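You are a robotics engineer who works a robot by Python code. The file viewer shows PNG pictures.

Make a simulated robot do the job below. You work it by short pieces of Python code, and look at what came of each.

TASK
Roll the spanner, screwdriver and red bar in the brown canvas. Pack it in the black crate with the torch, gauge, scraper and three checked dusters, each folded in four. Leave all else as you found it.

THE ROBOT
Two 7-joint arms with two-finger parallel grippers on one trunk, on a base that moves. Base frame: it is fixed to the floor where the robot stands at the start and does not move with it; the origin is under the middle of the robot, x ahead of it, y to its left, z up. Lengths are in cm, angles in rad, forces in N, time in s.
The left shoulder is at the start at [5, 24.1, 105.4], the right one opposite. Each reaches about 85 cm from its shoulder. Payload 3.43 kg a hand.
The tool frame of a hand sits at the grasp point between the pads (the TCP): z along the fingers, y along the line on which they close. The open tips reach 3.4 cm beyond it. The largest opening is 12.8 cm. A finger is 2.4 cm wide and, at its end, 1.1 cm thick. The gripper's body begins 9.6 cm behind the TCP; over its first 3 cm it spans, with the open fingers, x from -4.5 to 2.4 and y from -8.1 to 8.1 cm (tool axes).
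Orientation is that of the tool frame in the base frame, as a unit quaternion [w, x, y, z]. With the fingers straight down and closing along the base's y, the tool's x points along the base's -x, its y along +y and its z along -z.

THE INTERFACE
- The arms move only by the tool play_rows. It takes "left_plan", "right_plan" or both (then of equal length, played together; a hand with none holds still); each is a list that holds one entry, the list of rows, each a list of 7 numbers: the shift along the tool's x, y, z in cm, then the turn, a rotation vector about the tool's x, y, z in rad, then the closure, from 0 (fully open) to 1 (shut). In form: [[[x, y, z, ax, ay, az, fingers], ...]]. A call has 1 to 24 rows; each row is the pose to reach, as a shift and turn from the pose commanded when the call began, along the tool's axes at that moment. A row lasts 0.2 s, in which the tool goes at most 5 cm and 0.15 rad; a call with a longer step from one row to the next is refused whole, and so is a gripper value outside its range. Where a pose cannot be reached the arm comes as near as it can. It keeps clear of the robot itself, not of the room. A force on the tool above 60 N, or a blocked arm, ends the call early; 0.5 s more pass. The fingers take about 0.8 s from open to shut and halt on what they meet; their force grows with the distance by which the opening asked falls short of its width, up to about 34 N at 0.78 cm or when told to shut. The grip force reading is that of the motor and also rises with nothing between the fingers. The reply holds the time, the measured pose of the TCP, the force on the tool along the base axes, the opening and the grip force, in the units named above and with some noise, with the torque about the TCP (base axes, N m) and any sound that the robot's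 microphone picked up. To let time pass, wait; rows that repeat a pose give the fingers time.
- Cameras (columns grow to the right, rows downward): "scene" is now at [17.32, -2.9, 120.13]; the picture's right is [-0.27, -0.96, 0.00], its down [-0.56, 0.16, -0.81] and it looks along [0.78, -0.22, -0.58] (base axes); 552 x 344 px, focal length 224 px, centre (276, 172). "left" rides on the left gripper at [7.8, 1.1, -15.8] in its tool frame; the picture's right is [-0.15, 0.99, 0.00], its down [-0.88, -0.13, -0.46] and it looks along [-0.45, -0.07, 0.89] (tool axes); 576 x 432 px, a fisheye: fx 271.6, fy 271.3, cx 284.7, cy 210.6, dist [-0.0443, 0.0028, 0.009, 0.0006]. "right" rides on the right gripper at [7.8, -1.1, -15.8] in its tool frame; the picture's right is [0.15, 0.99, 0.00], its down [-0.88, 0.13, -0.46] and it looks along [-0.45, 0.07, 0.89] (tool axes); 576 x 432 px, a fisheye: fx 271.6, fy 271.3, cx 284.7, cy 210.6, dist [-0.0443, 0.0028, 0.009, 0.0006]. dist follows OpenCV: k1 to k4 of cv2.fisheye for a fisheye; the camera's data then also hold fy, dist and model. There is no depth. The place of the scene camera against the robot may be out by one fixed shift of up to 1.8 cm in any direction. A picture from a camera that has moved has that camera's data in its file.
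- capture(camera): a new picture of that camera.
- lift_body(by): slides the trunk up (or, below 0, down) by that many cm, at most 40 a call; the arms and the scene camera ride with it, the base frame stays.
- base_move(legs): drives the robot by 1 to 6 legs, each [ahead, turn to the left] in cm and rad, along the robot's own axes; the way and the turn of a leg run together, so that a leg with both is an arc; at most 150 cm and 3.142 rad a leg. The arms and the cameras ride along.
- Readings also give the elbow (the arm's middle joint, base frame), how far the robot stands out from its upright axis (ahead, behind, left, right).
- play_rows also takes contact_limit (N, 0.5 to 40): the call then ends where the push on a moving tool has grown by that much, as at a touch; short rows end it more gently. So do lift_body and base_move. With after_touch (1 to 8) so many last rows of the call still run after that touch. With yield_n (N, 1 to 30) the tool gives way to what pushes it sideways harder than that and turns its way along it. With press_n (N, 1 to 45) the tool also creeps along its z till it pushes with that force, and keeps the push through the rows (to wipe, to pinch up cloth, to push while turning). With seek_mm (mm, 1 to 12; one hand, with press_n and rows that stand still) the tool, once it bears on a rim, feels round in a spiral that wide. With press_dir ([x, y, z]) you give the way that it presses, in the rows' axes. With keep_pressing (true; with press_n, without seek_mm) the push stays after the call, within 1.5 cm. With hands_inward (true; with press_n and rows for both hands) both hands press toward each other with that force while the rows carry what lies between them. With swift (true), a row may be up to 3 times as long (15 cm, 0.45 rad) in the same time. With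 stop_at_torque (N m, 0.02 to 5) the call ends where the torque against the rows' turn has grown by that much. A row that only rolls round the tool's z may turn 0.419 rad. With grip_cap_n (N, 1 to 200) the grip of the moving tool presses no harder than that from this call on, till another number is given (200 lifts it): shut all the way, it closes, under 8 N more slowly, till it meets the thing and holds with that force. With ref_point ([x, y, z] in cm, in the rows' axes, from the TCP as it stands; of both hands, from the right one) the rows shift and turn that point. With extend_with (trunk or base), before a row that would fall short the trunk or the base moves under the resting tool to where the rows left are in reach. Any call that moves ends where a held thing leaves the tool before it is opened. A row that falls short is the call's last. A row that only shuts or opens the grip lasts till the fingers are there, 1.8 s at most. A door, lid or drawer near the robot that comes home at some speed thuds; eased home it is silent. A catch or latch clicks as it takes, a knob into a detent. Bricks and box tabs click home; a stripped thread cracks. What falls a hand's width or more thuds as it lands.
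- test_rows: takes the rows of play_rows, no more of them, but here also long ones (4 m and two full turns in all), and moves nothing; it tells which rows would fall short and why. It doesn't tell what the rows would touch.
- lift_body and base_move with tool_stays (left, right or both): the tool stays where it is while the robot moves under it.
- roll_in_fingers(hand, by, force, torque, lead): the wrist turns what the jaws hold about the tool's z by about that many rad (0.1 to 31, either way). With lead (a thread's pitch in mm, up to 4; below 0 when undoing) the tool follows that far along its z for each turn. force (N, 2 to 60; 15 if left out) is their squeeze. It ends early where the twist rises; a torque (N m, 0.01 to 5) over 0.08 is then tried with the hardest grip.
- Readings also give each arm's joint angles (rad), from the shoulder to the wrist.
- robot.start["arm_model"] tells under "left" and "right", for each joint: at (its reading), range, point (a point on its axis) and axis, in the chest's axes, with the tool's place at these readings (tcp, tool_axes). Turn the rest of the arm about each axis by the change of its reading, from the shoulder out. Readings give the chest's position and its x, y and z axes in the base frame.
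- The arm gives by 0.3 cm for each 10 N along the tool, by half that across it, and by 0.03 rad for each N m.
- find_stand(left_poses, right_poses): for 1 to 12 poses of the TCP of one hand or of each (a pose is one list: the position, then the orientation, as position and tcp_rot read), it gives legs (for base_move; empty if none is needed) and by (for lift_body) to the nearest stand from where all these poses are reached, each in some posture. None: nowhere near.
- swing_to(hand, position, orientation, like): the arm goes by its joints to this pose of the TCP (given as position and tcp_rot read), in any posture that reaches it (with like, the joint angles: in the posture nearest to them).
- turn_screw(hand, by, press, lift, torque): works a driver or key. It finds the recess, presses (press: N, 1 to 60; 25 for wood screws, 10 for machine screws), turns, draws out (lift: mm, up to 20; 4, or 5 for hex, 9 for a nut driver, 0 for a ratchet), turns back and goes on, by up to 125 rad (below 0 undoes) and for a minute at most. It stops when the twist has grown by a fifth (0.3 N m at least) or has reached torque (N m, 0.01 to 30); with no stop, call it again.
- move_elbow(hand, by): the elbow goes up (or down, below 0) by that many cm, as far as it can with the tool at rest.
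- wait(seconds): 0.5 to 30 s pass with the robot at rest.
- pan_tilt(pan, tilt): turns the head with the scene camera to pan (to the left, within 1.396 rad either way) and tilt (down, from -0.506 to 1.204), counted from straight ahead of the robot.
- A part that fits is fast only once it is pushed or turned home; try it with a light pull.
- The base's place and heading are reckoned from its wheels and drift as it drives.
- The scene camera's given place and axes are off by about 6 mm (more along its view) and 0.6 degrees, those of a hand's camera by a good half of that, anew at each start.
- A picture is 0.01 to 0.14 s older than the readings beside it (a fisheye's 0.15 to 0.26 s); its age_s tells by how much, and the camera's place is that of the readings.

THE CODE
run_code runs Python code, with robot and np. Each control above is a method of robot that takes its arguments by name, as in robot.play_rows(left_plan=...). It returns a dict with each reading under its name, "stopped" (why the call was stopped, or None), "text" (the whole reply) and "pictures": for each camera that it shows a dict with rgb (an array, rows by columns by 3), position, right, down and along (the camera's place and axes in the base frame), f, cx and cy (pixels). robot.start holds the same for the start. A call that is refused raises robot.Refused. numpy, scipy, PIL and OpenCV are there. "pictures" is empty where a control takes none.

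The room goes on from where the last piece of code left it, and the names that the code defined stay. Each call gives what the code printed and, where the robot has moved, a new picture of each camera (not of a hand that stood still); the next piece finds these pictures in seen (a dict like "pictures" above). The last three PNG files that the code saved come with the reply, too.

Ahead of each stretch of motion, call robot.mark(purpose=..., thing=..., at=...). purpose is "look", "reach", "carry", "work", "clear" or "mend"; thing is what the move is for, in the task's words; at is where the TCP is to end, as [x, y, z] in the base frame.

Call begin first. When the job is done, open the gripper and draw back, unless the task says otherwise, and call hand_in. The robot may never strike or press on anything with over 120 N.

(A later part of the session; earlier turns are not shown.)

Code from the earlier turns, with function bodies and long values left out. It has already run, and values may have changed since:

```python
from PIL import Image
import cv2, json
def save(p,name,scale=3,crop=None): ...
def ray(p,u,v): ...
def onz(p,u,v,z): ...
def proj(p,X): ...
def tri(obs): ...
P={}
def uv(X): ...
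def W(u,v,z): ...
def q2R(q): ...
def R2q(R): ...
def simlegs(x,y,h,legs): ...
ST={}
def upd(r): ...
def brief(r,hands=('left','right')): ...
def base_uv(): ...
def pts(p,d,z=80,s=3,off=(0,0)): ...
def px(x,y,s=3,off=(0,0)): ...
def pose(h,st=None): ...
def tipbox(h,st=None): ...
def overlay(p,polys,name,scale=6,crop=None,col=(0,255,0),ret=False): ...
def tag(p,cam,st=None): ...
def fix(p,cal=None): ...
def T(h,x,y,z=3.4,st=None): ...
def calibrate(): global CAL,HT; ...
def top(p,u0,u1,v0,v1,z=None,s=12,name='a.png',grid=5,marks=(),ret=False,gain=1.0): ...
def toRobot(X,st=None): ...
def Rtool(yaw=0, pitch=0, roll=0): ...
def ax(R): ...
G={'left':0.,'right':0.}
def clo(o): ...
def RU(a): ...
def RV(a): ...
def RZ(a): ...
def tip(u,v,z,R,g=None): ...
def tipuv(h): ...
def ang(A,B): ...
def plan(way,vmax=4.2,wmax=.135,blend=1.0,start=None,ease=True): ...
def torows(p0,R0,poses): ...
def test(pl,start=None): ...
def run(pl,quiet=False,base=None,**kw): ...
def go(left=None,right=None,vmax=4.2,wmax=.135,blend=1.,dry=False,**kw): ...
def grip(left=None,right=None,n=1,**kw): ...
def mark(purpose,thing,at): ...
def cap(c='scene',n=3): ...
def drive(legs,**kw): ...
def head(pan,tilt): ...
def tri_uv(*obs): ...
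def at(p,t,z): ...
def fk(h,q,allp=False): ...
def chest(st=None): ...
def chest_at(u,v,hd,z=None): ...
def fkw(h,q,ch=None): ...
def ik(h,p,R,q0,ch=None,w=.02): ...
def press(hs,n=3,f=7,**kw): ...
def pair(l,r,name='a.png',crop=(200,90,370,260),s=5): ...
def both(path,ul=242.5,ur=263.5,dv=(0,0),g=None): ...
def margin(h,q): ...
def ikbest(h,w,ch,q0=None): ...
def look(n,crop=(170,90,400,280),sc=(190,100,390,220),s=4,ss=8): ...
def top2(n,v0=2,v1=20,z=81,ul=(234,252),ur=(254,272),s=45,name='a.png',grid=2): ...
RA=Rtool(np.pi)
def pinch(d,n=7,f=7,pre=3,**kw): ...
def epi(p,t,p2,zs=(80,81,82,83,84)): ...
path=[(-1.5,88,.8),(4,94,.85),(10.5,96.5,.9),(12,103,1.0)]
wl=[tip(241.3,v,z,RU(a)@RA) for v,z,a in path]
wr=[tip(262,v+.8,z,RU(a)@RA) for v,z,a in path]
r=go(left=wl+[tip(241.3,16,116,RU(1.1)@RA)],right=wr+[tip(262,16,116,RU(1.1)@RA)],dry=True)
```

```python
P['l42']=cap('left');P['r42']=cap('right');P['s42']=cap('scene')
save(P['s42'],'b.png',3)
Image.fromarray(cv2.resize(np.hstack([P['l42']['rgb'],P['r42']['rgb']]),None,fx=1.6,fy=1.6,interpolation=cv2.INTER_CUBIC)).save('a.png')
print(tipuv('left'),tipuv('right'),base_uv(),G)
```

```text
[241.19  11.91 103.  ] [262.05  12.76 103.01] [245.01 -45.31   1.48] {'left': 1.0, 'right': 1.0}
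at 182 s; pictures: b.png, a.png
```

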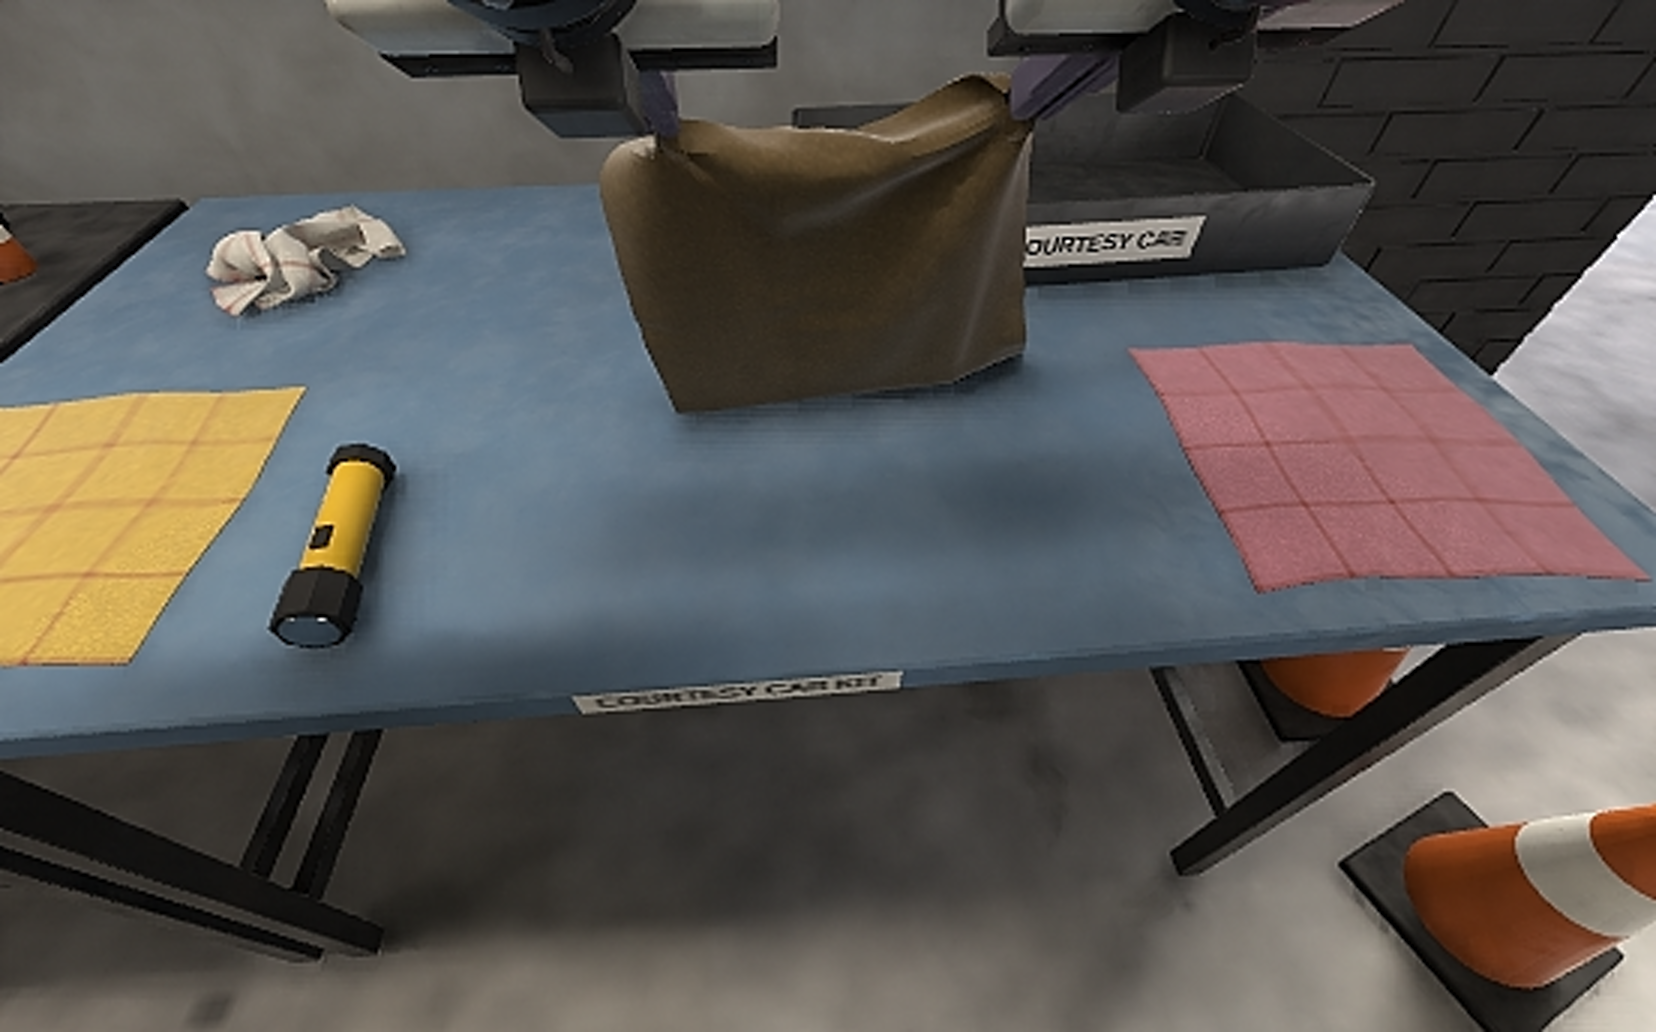

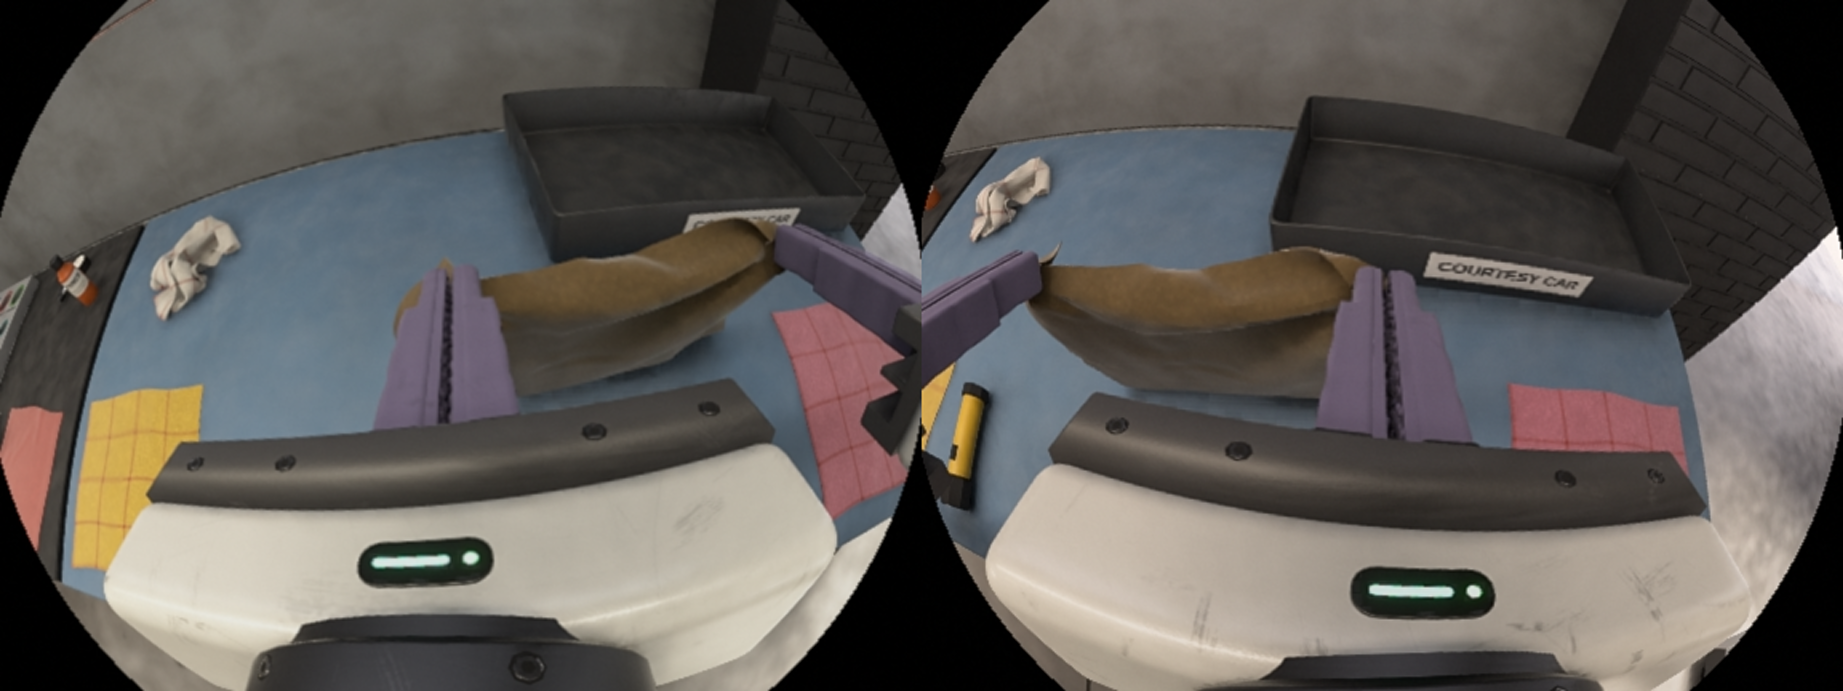

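```python
R1=RU(1.05)@RA
mark('mend','brown canvas',tip(241.3,14,110,R1)[0])
r=go(left=[tip(241.3,14,110,R1)],right=[tip(262,14.5,110,R1)],vmax=1.2)
P['l43']=cap('left');P['r43']=cap('right');P['s43']=cap('scene')
save(P['s43'],'b.png',3)
Image.fromarray(cv2.resize(np.hstack([P['l43']['rgb'],P['r43']['rgb']]),None,fx=1.6,fy=1.6,interpolation=cv2.INTER_CUBIC)).save('a.png')
```

```text
t=184.0 stop=None
  left joints allow a turn about the tool's z of: [4.538, -1.92]
  right joints allow a turn about the tool's z of: [2.443, -4.363]
 left tip=[241.37  13.99 110.02] err=[ 0.08 -0.01  0.01]/0.005 F=[ 0.54 -2.68  0.5 ] open=0.16 grip=33.5 q=[ 2.22  0.46 -1.69  1.88 -2.02  1.49  1.53]
 right tip=[262.06  14.44 110.09] err=[ 0.06 -0.05  0.1 ]/0.003 F=[-3.18  0.55 -1.6 ] open=0.24 grip=34.3 q=[ 2.14  0.65 -1.64  1.89 -2.03  1.28  1.25]
at 186 s; pictures: scene, right, left, b.png, a.png
```

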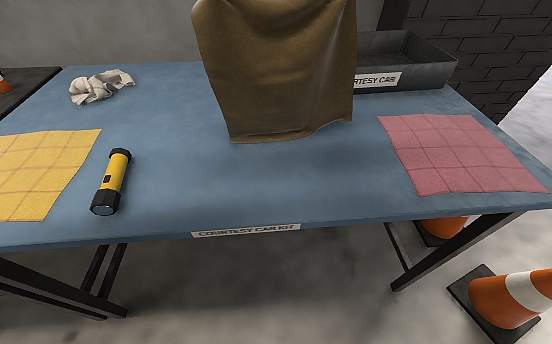

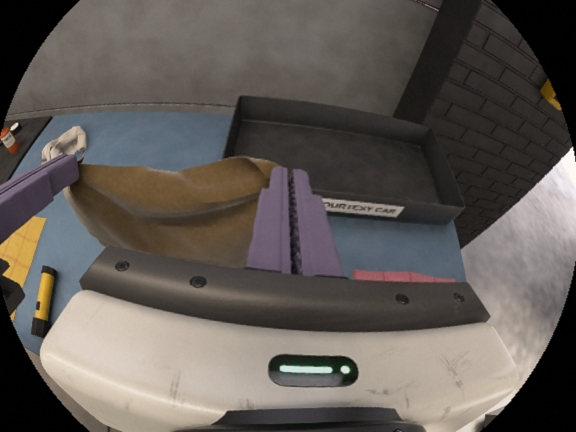

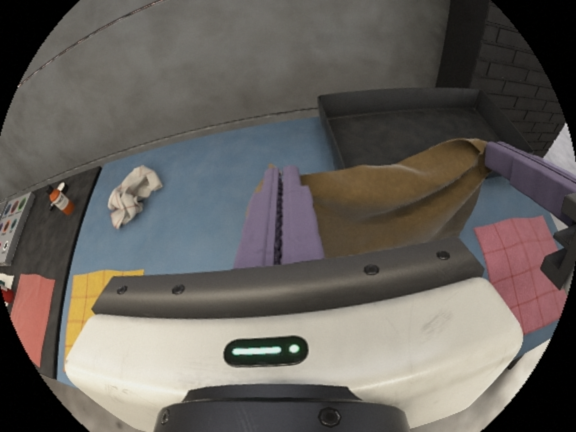

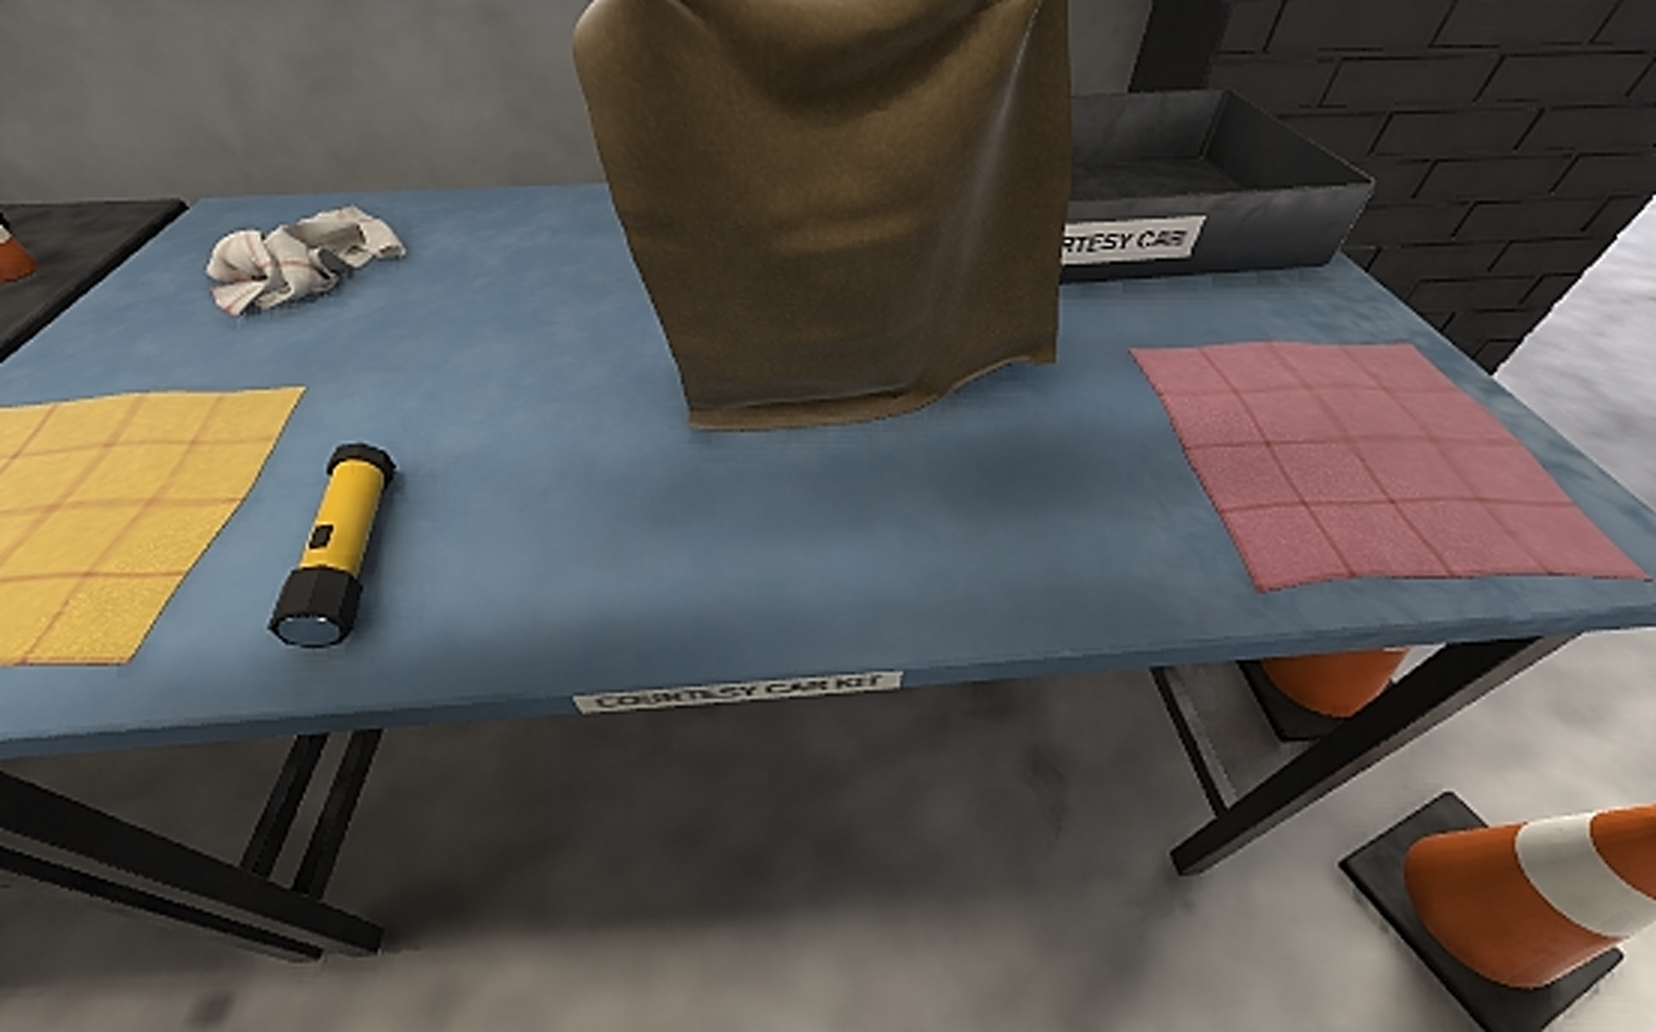

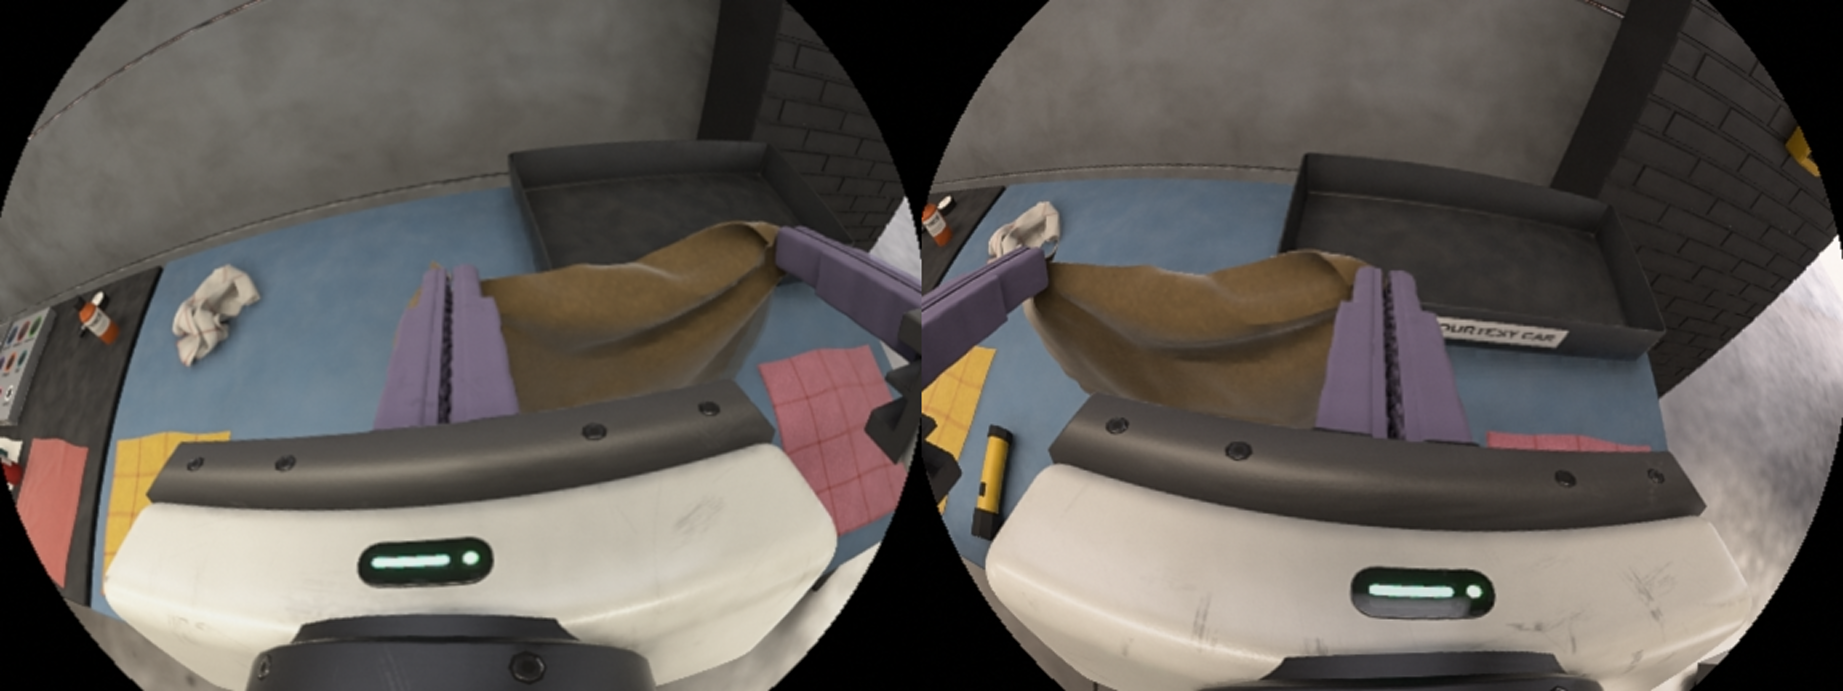

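```python
R1=RU(1.1)@RA
mark('mend','brown canvas',tip(241.3,14.5,116,R1)[0])
r=go(left=[tip(241.3,14.5,116,R1)],right=[tip(262.3,14.8,116,R1)],vmax=1.2)
P['l44']=cap('left');P['r44']=cap('right');P['s44']=cap('scene')
save(P['s44'],'b.png',3)
Image.fromarray(cv2.resize(np.hstack([P['l44']['rgb'],P['r44']['rgb']]),None,fx=1.6,fy=1.6,interpolation=cv2.INTER_CUBIC)).save('a.png')
```

```text
t=187.6 stop=None
  left joints allow a turn about the tool's z of: [4.538, -1.92]
  right joints allow a turn about the tool's z of: [1.92, -4.189]
 left tip=[241.21  14.54 116.06] err=[-0.12  0.05  0.07]/0.009 F=[ 1.17 -2.34  0.9 ] open=0.16 grip=34.4 q=[ 2.29  0.45 -1.65  1.77 -1.97  1.48  1.41]
 right tip=[262.36  14.84 115.99] err=[ 0.06  0.04 -0.01]/0.005 F=[ 0.29  0.96 -1.7 ] open=0.24 grip=33.9 q=[ 2.19  0.63 -1.58  1.8  -1.98  1.3   1.16]
at 189 s; pictures: scene, right, left, b.png, a.png
```

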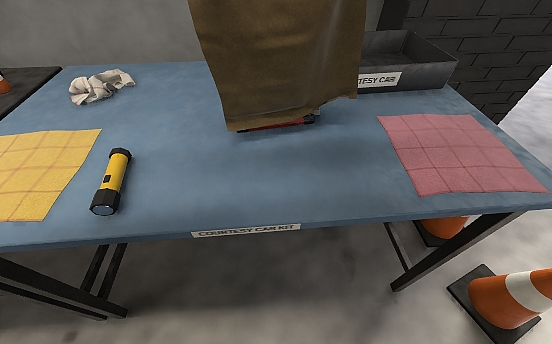

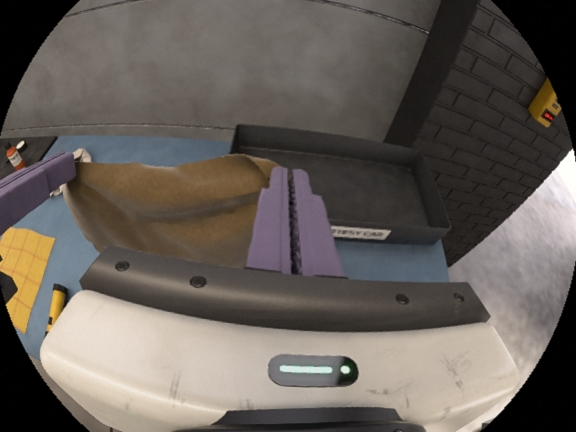

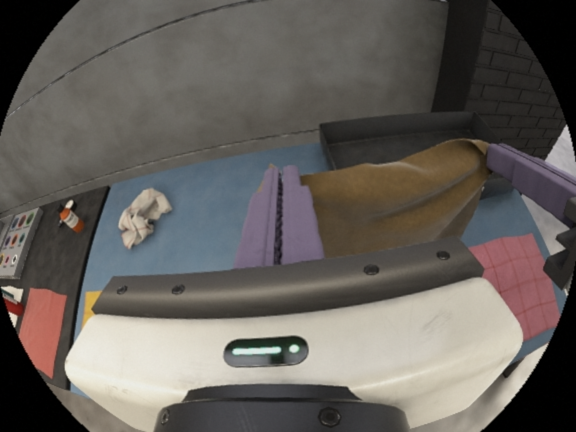

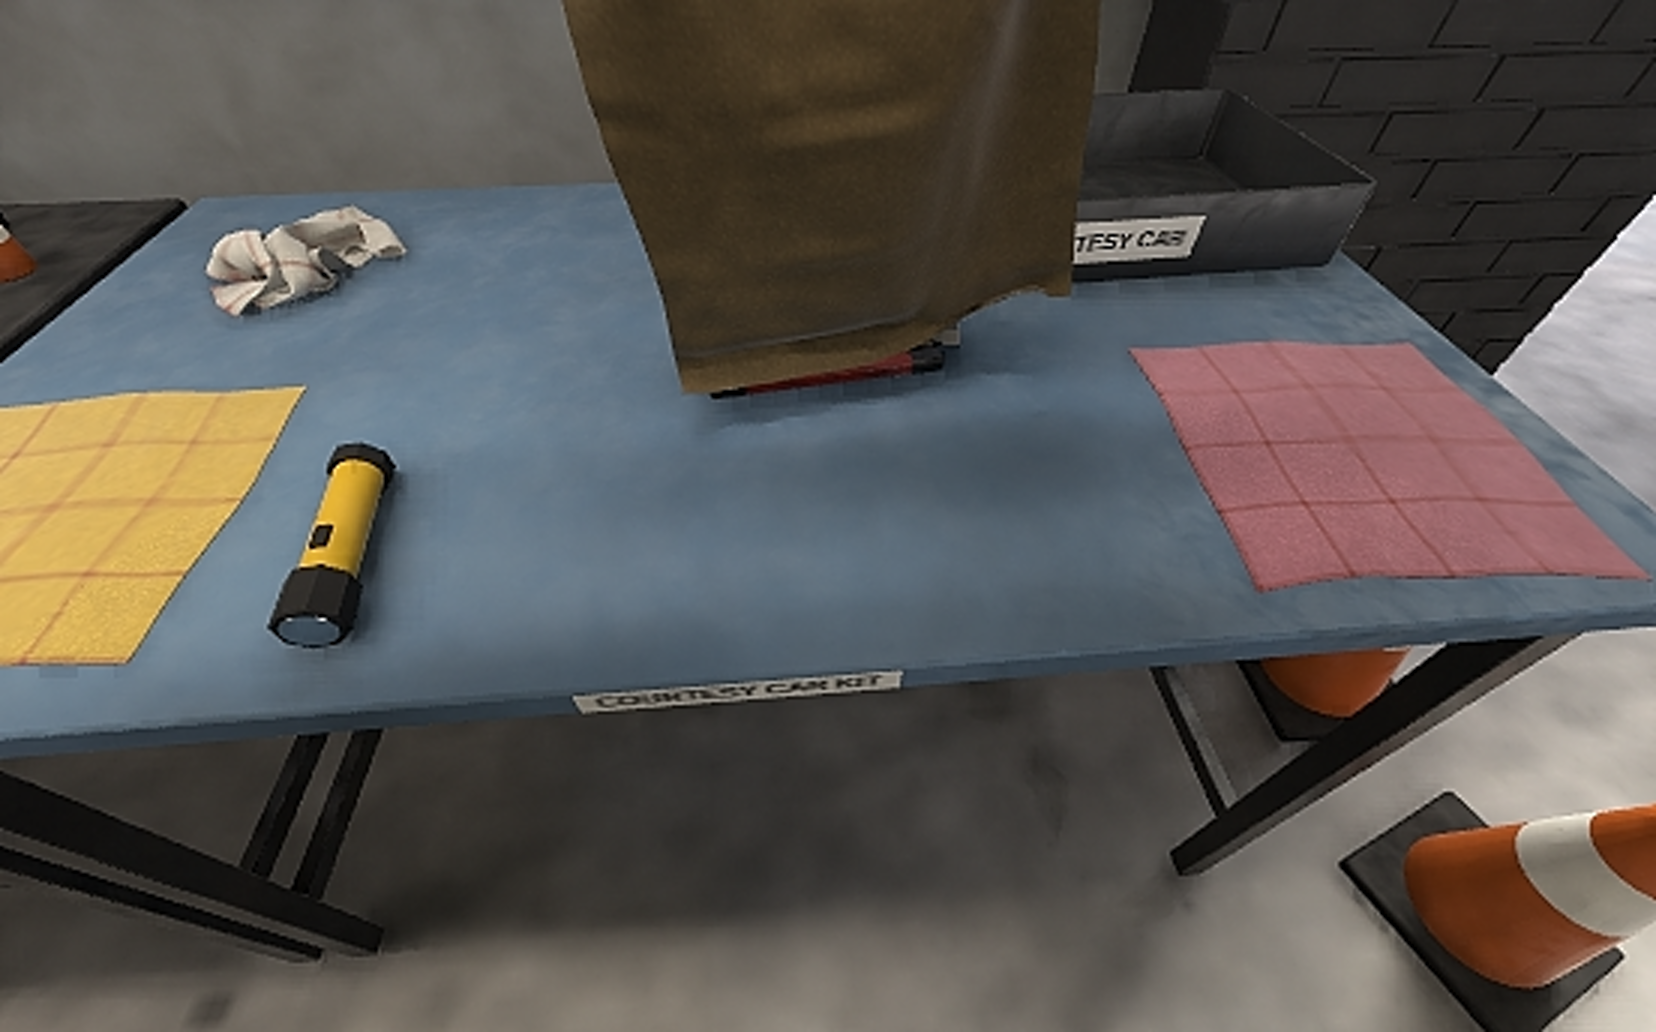

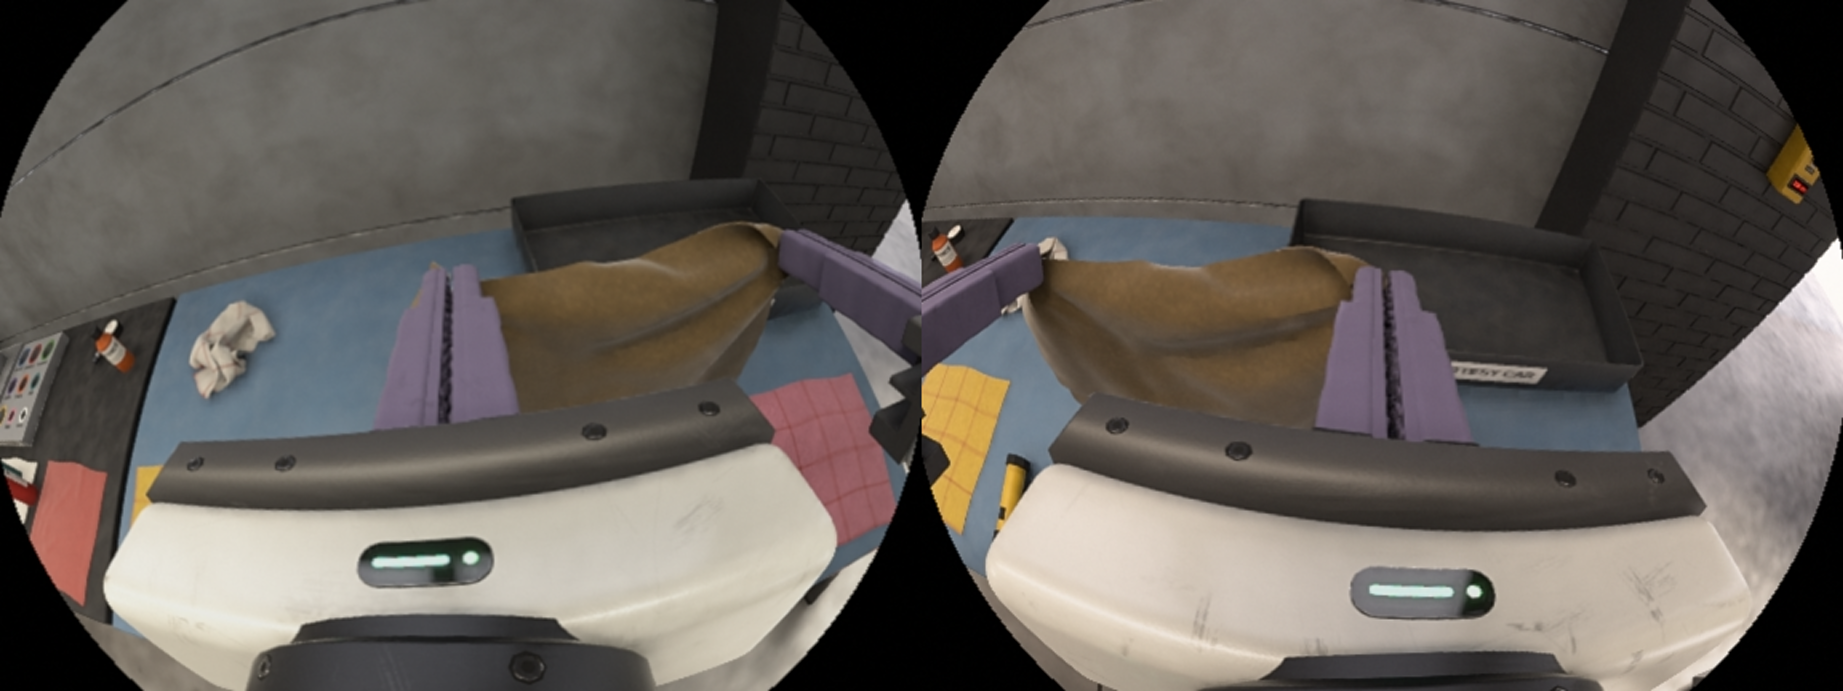

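```python
s=P['s44']
print(at(s,px(712,398),80.2),at(s,px(940,370),80.2),at(s,px(958,345),80.2))
print('edge',at(s,px(600,695),80),at(s,px(900,668),80))
top(s,225,280,-12,35,z=80.5,s=20,name='a.png',gain=1.4)
save(np.clip(255*(s['rgb']/255.)**.7,0,255).astype(np.uint8),'b.png',10,(210,80,370,150))
print(ST['chest position'],ST['stands out'])
```

```text
[241.3   16.03  80.2 ] [260.77  18.27  80.2 ] [263.11  21.81  80.2 ]
edge [235.75  -9.95  80.  ] [252.96  -9.68  80.  ]
[214.95, -125.89, 105.21] [62.0, 28.0, 41.0, 47.0]
at 189 s; pictures: a.png, b.png
```

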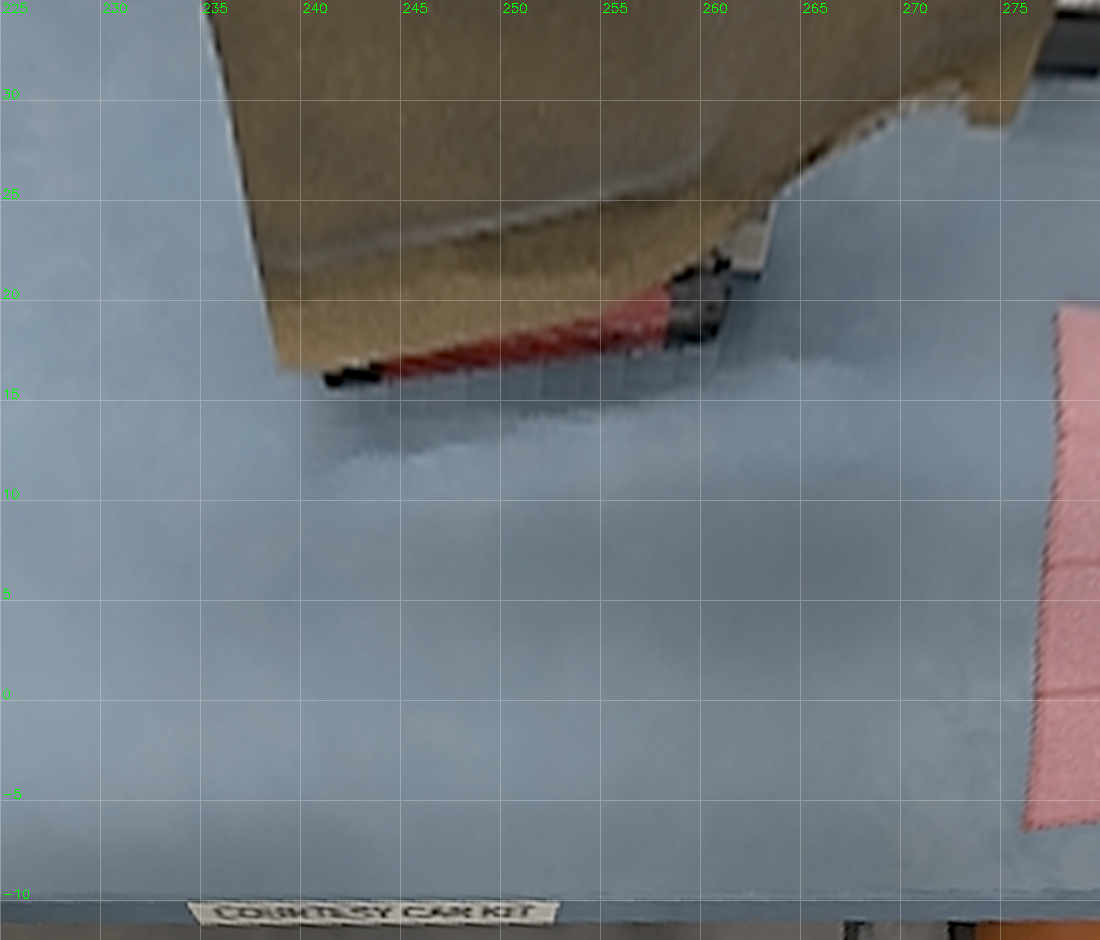

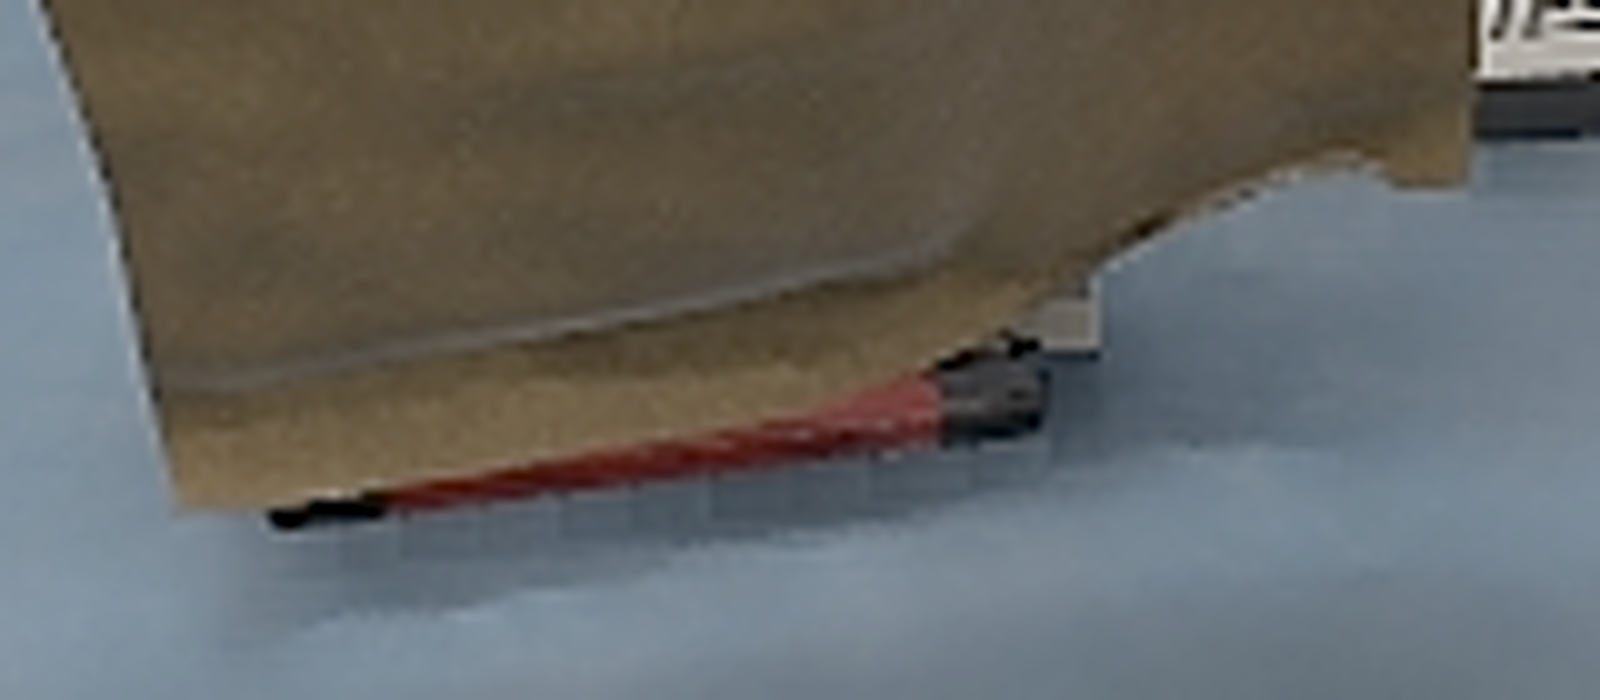

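```python
def both(v,z,a,g=None,ul=241.0,ur=262.6,dv=0):
    R=RU(a)@RA
    return tip(ul,v,z,R,g),tip(ur,v+dv,z,R,g)
seq=[both(2,116,.55),both(-10,114,.15),both(-12.5,106,.15),both(-11.5,96,.3),both(-2,90,.35),both(6,84.5,.15),both(11.5,81.5,0)]
Lw=[s[0] for s in seq];Rw=[s[1] for s in seq]
go(left=Lw,right=Rw,vmax=3,dry=True)
```

```text
25 rows; every row is in reach
at 189 s; pictures: scene
```

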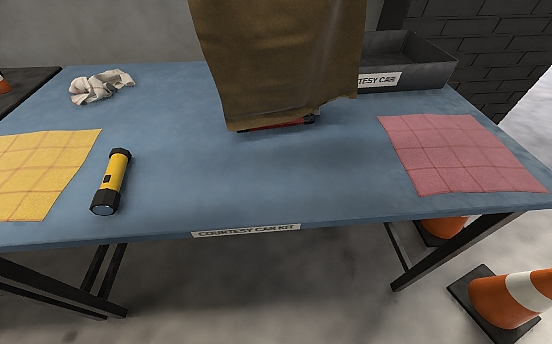

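```python
seq=[both(2,116,.55),both(-10,115,.15),both(-13,109,.15),both(-12,96,.3),both(-2,90,.35),both(8,84,.12)]
Lw=[s[0] for s in seq];Rw=[s[1] for s in seq]
mark('mend','brown canvas',Lw[-1][0])
r=go(left=Lw,right=Rw,vmax=[3,2.5,2,2.5,2.5,2.2])
def look3(n,ss=3):
    P['l%s'%n]=cap('left');P['r%s'%n]=cap('right');P['s%s'%n]=cap('scene')
    save(np.clip(255*(P['s%s'%n]['rgb']/255.)**.8,0,255).astype(np.uint8),'b.png',ss)
    Image.fromarray(cv2.resize(np.clip(255*(np.hstack([P['l%s'%n]['rgb'][:330,40:540],P['r%s'%n]['rgb'][:330,40:540]])/255.)**.8,0,255).astype(np.uint8),None,fx=1.9,fy=1.9,interpolation=cv2.INTER_CUBIC)).save('a.png')
look3(45)
```

```text
t=195.9 stop=None
  left joints allow a turn about the tool's z of: [4.189, -1.92]
  right joints allow a turn about the tool's z of: [2.269, -3.84]
 left tip=[241.02   7.94  83.94] err=[ 0.02 -0.06 -0.06]/0.007 F=[1.54 0.45 0.4 ] open=0.16 grip=33.6 q=[ 1.96  0.36 -1.95  1.5  -1.3   1.33  1.16]
 right tip=[262.64   8.02  83.93] err=[ 0.05  0.01 -0.08]/0.004 F=[-2.89 -0.83  1.9 ] open=0.24 grip=33.9 q=[ 1.93  0.44 -1.93  1.46 -1.32  1.33  0.86]
at 198 s; pictures: scene, right, left, b.png, a.png
```

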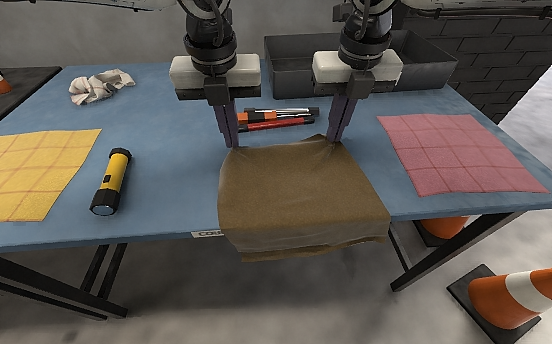

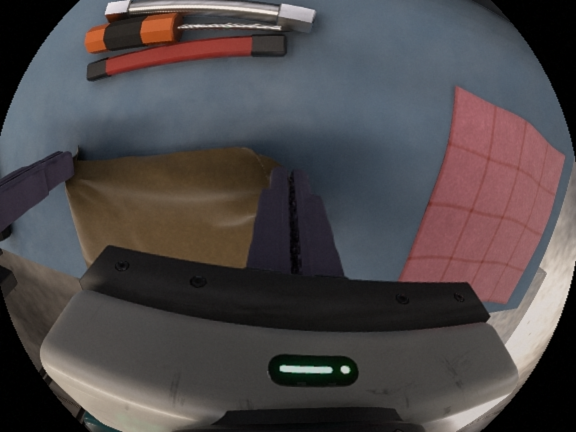

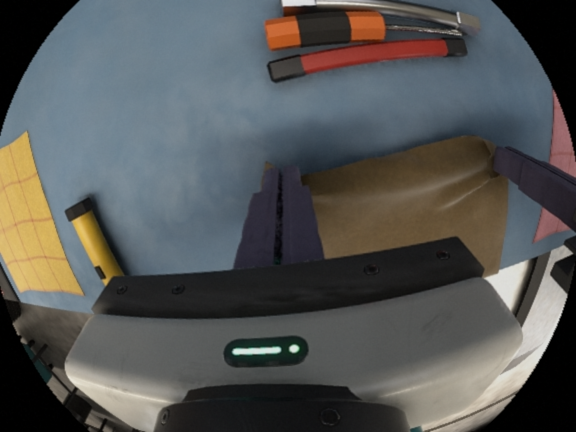

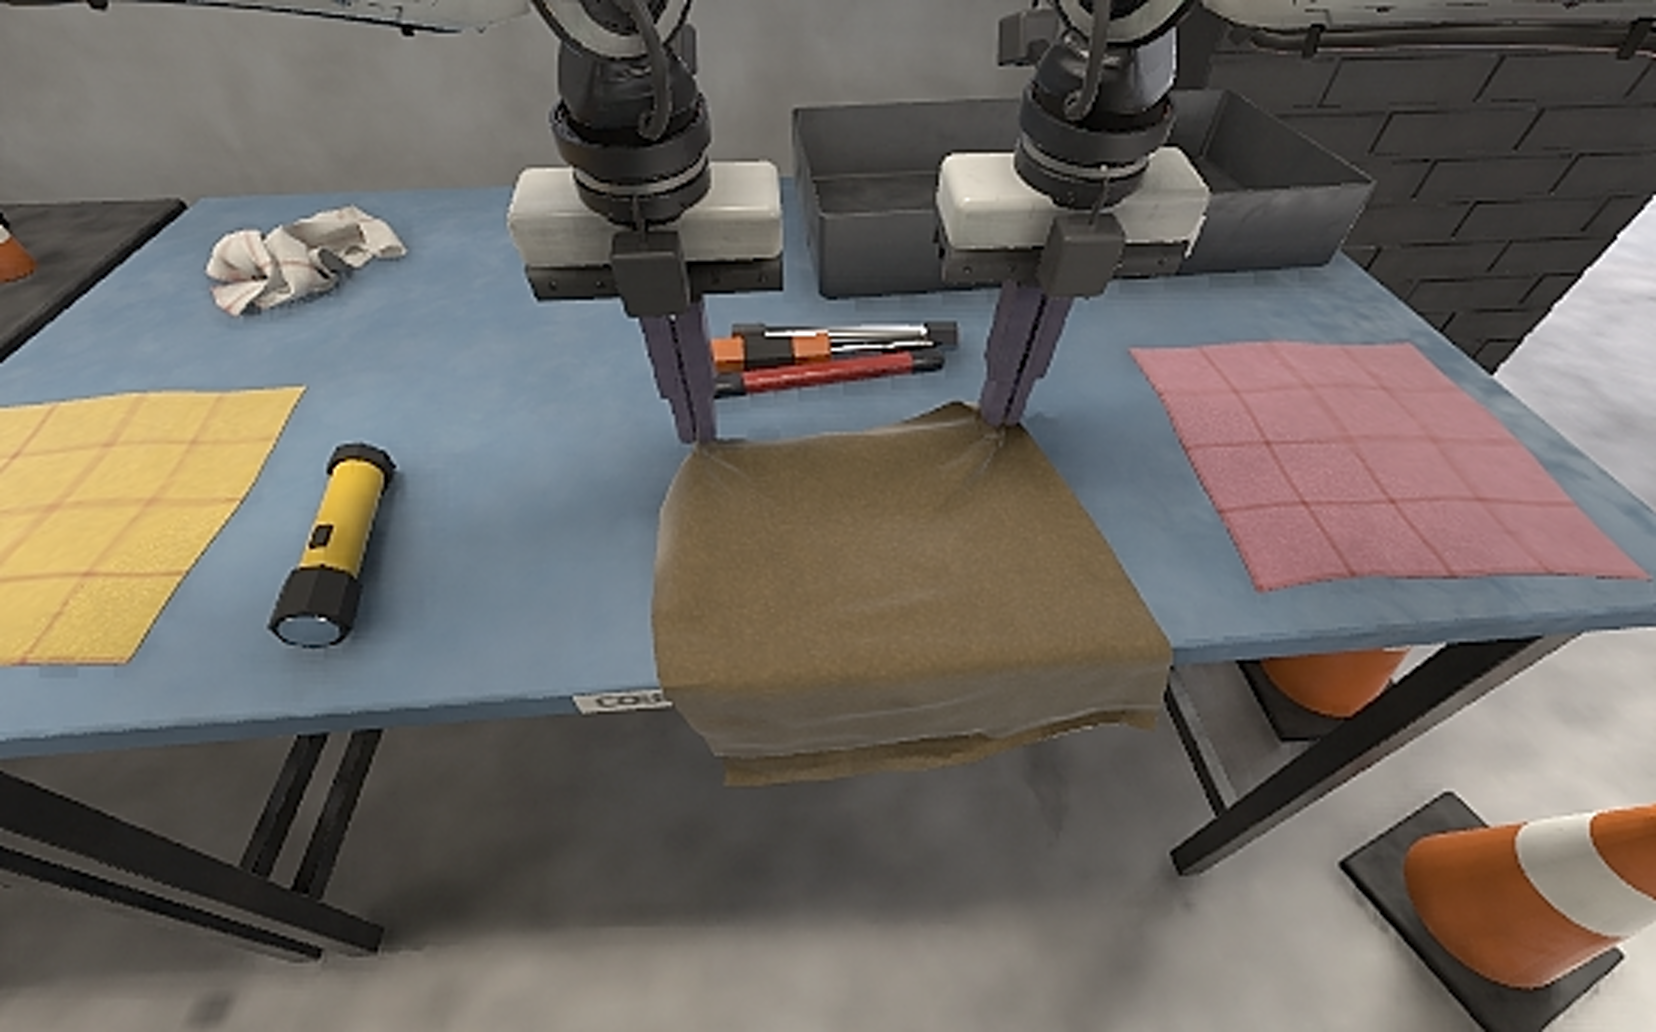

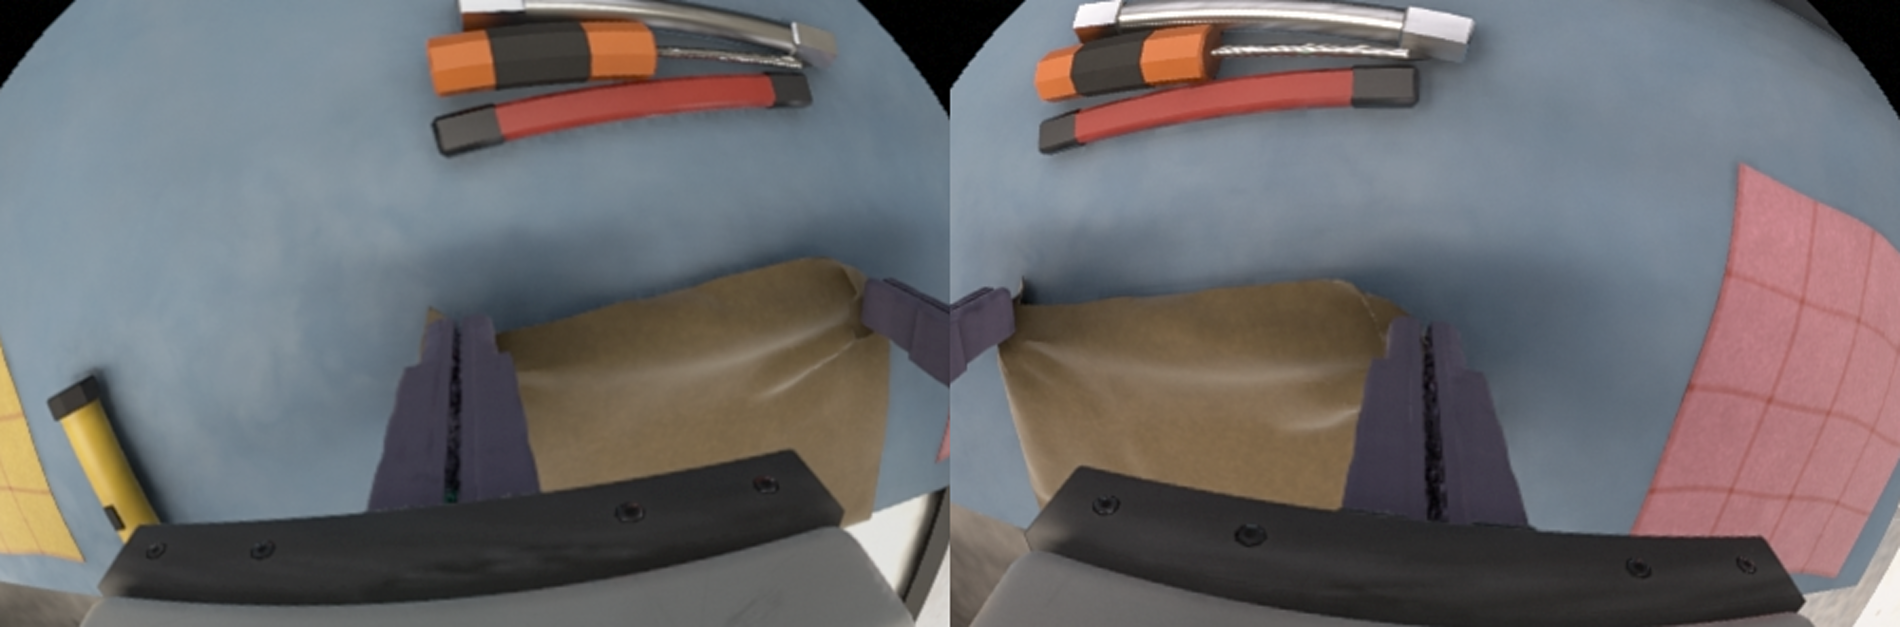

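```python
l,r_,s=P['l45'],P['r45'],P['s45']
g=lambda p,e=.7:np.clip(255*(p['rgb']/255.)**e,0,255).astype(np.uint8)
ims=[cv2.resize(np.ascontiguousarray(a),(600,600),interpolation=cv2.INTER_CUBIC) for a in (g(r_)[130:250,20:140],g(l)[130:250,220:340],g(l)[110:230,430:550],g(r_)[120:240,210:330],g(s)[130:200,195:265],g(s)[115:185,300:370])]
Image.fromarray(np.vstack([np.hstack(ims[:3]),np.hstack(ims[3:])])).save('a.png')
Image.fromarray(np.vstack([top(l,236,268,12,26,z=81.2,s=40,grid=2,ret=True,gain=1.2),top(r_,236,268,12,26,z=81.2,s=40,grid=2,ret=True,gain=1.2)])).save('b.png')
```

```text
at 198 s; pictures: a.png, b.png
```

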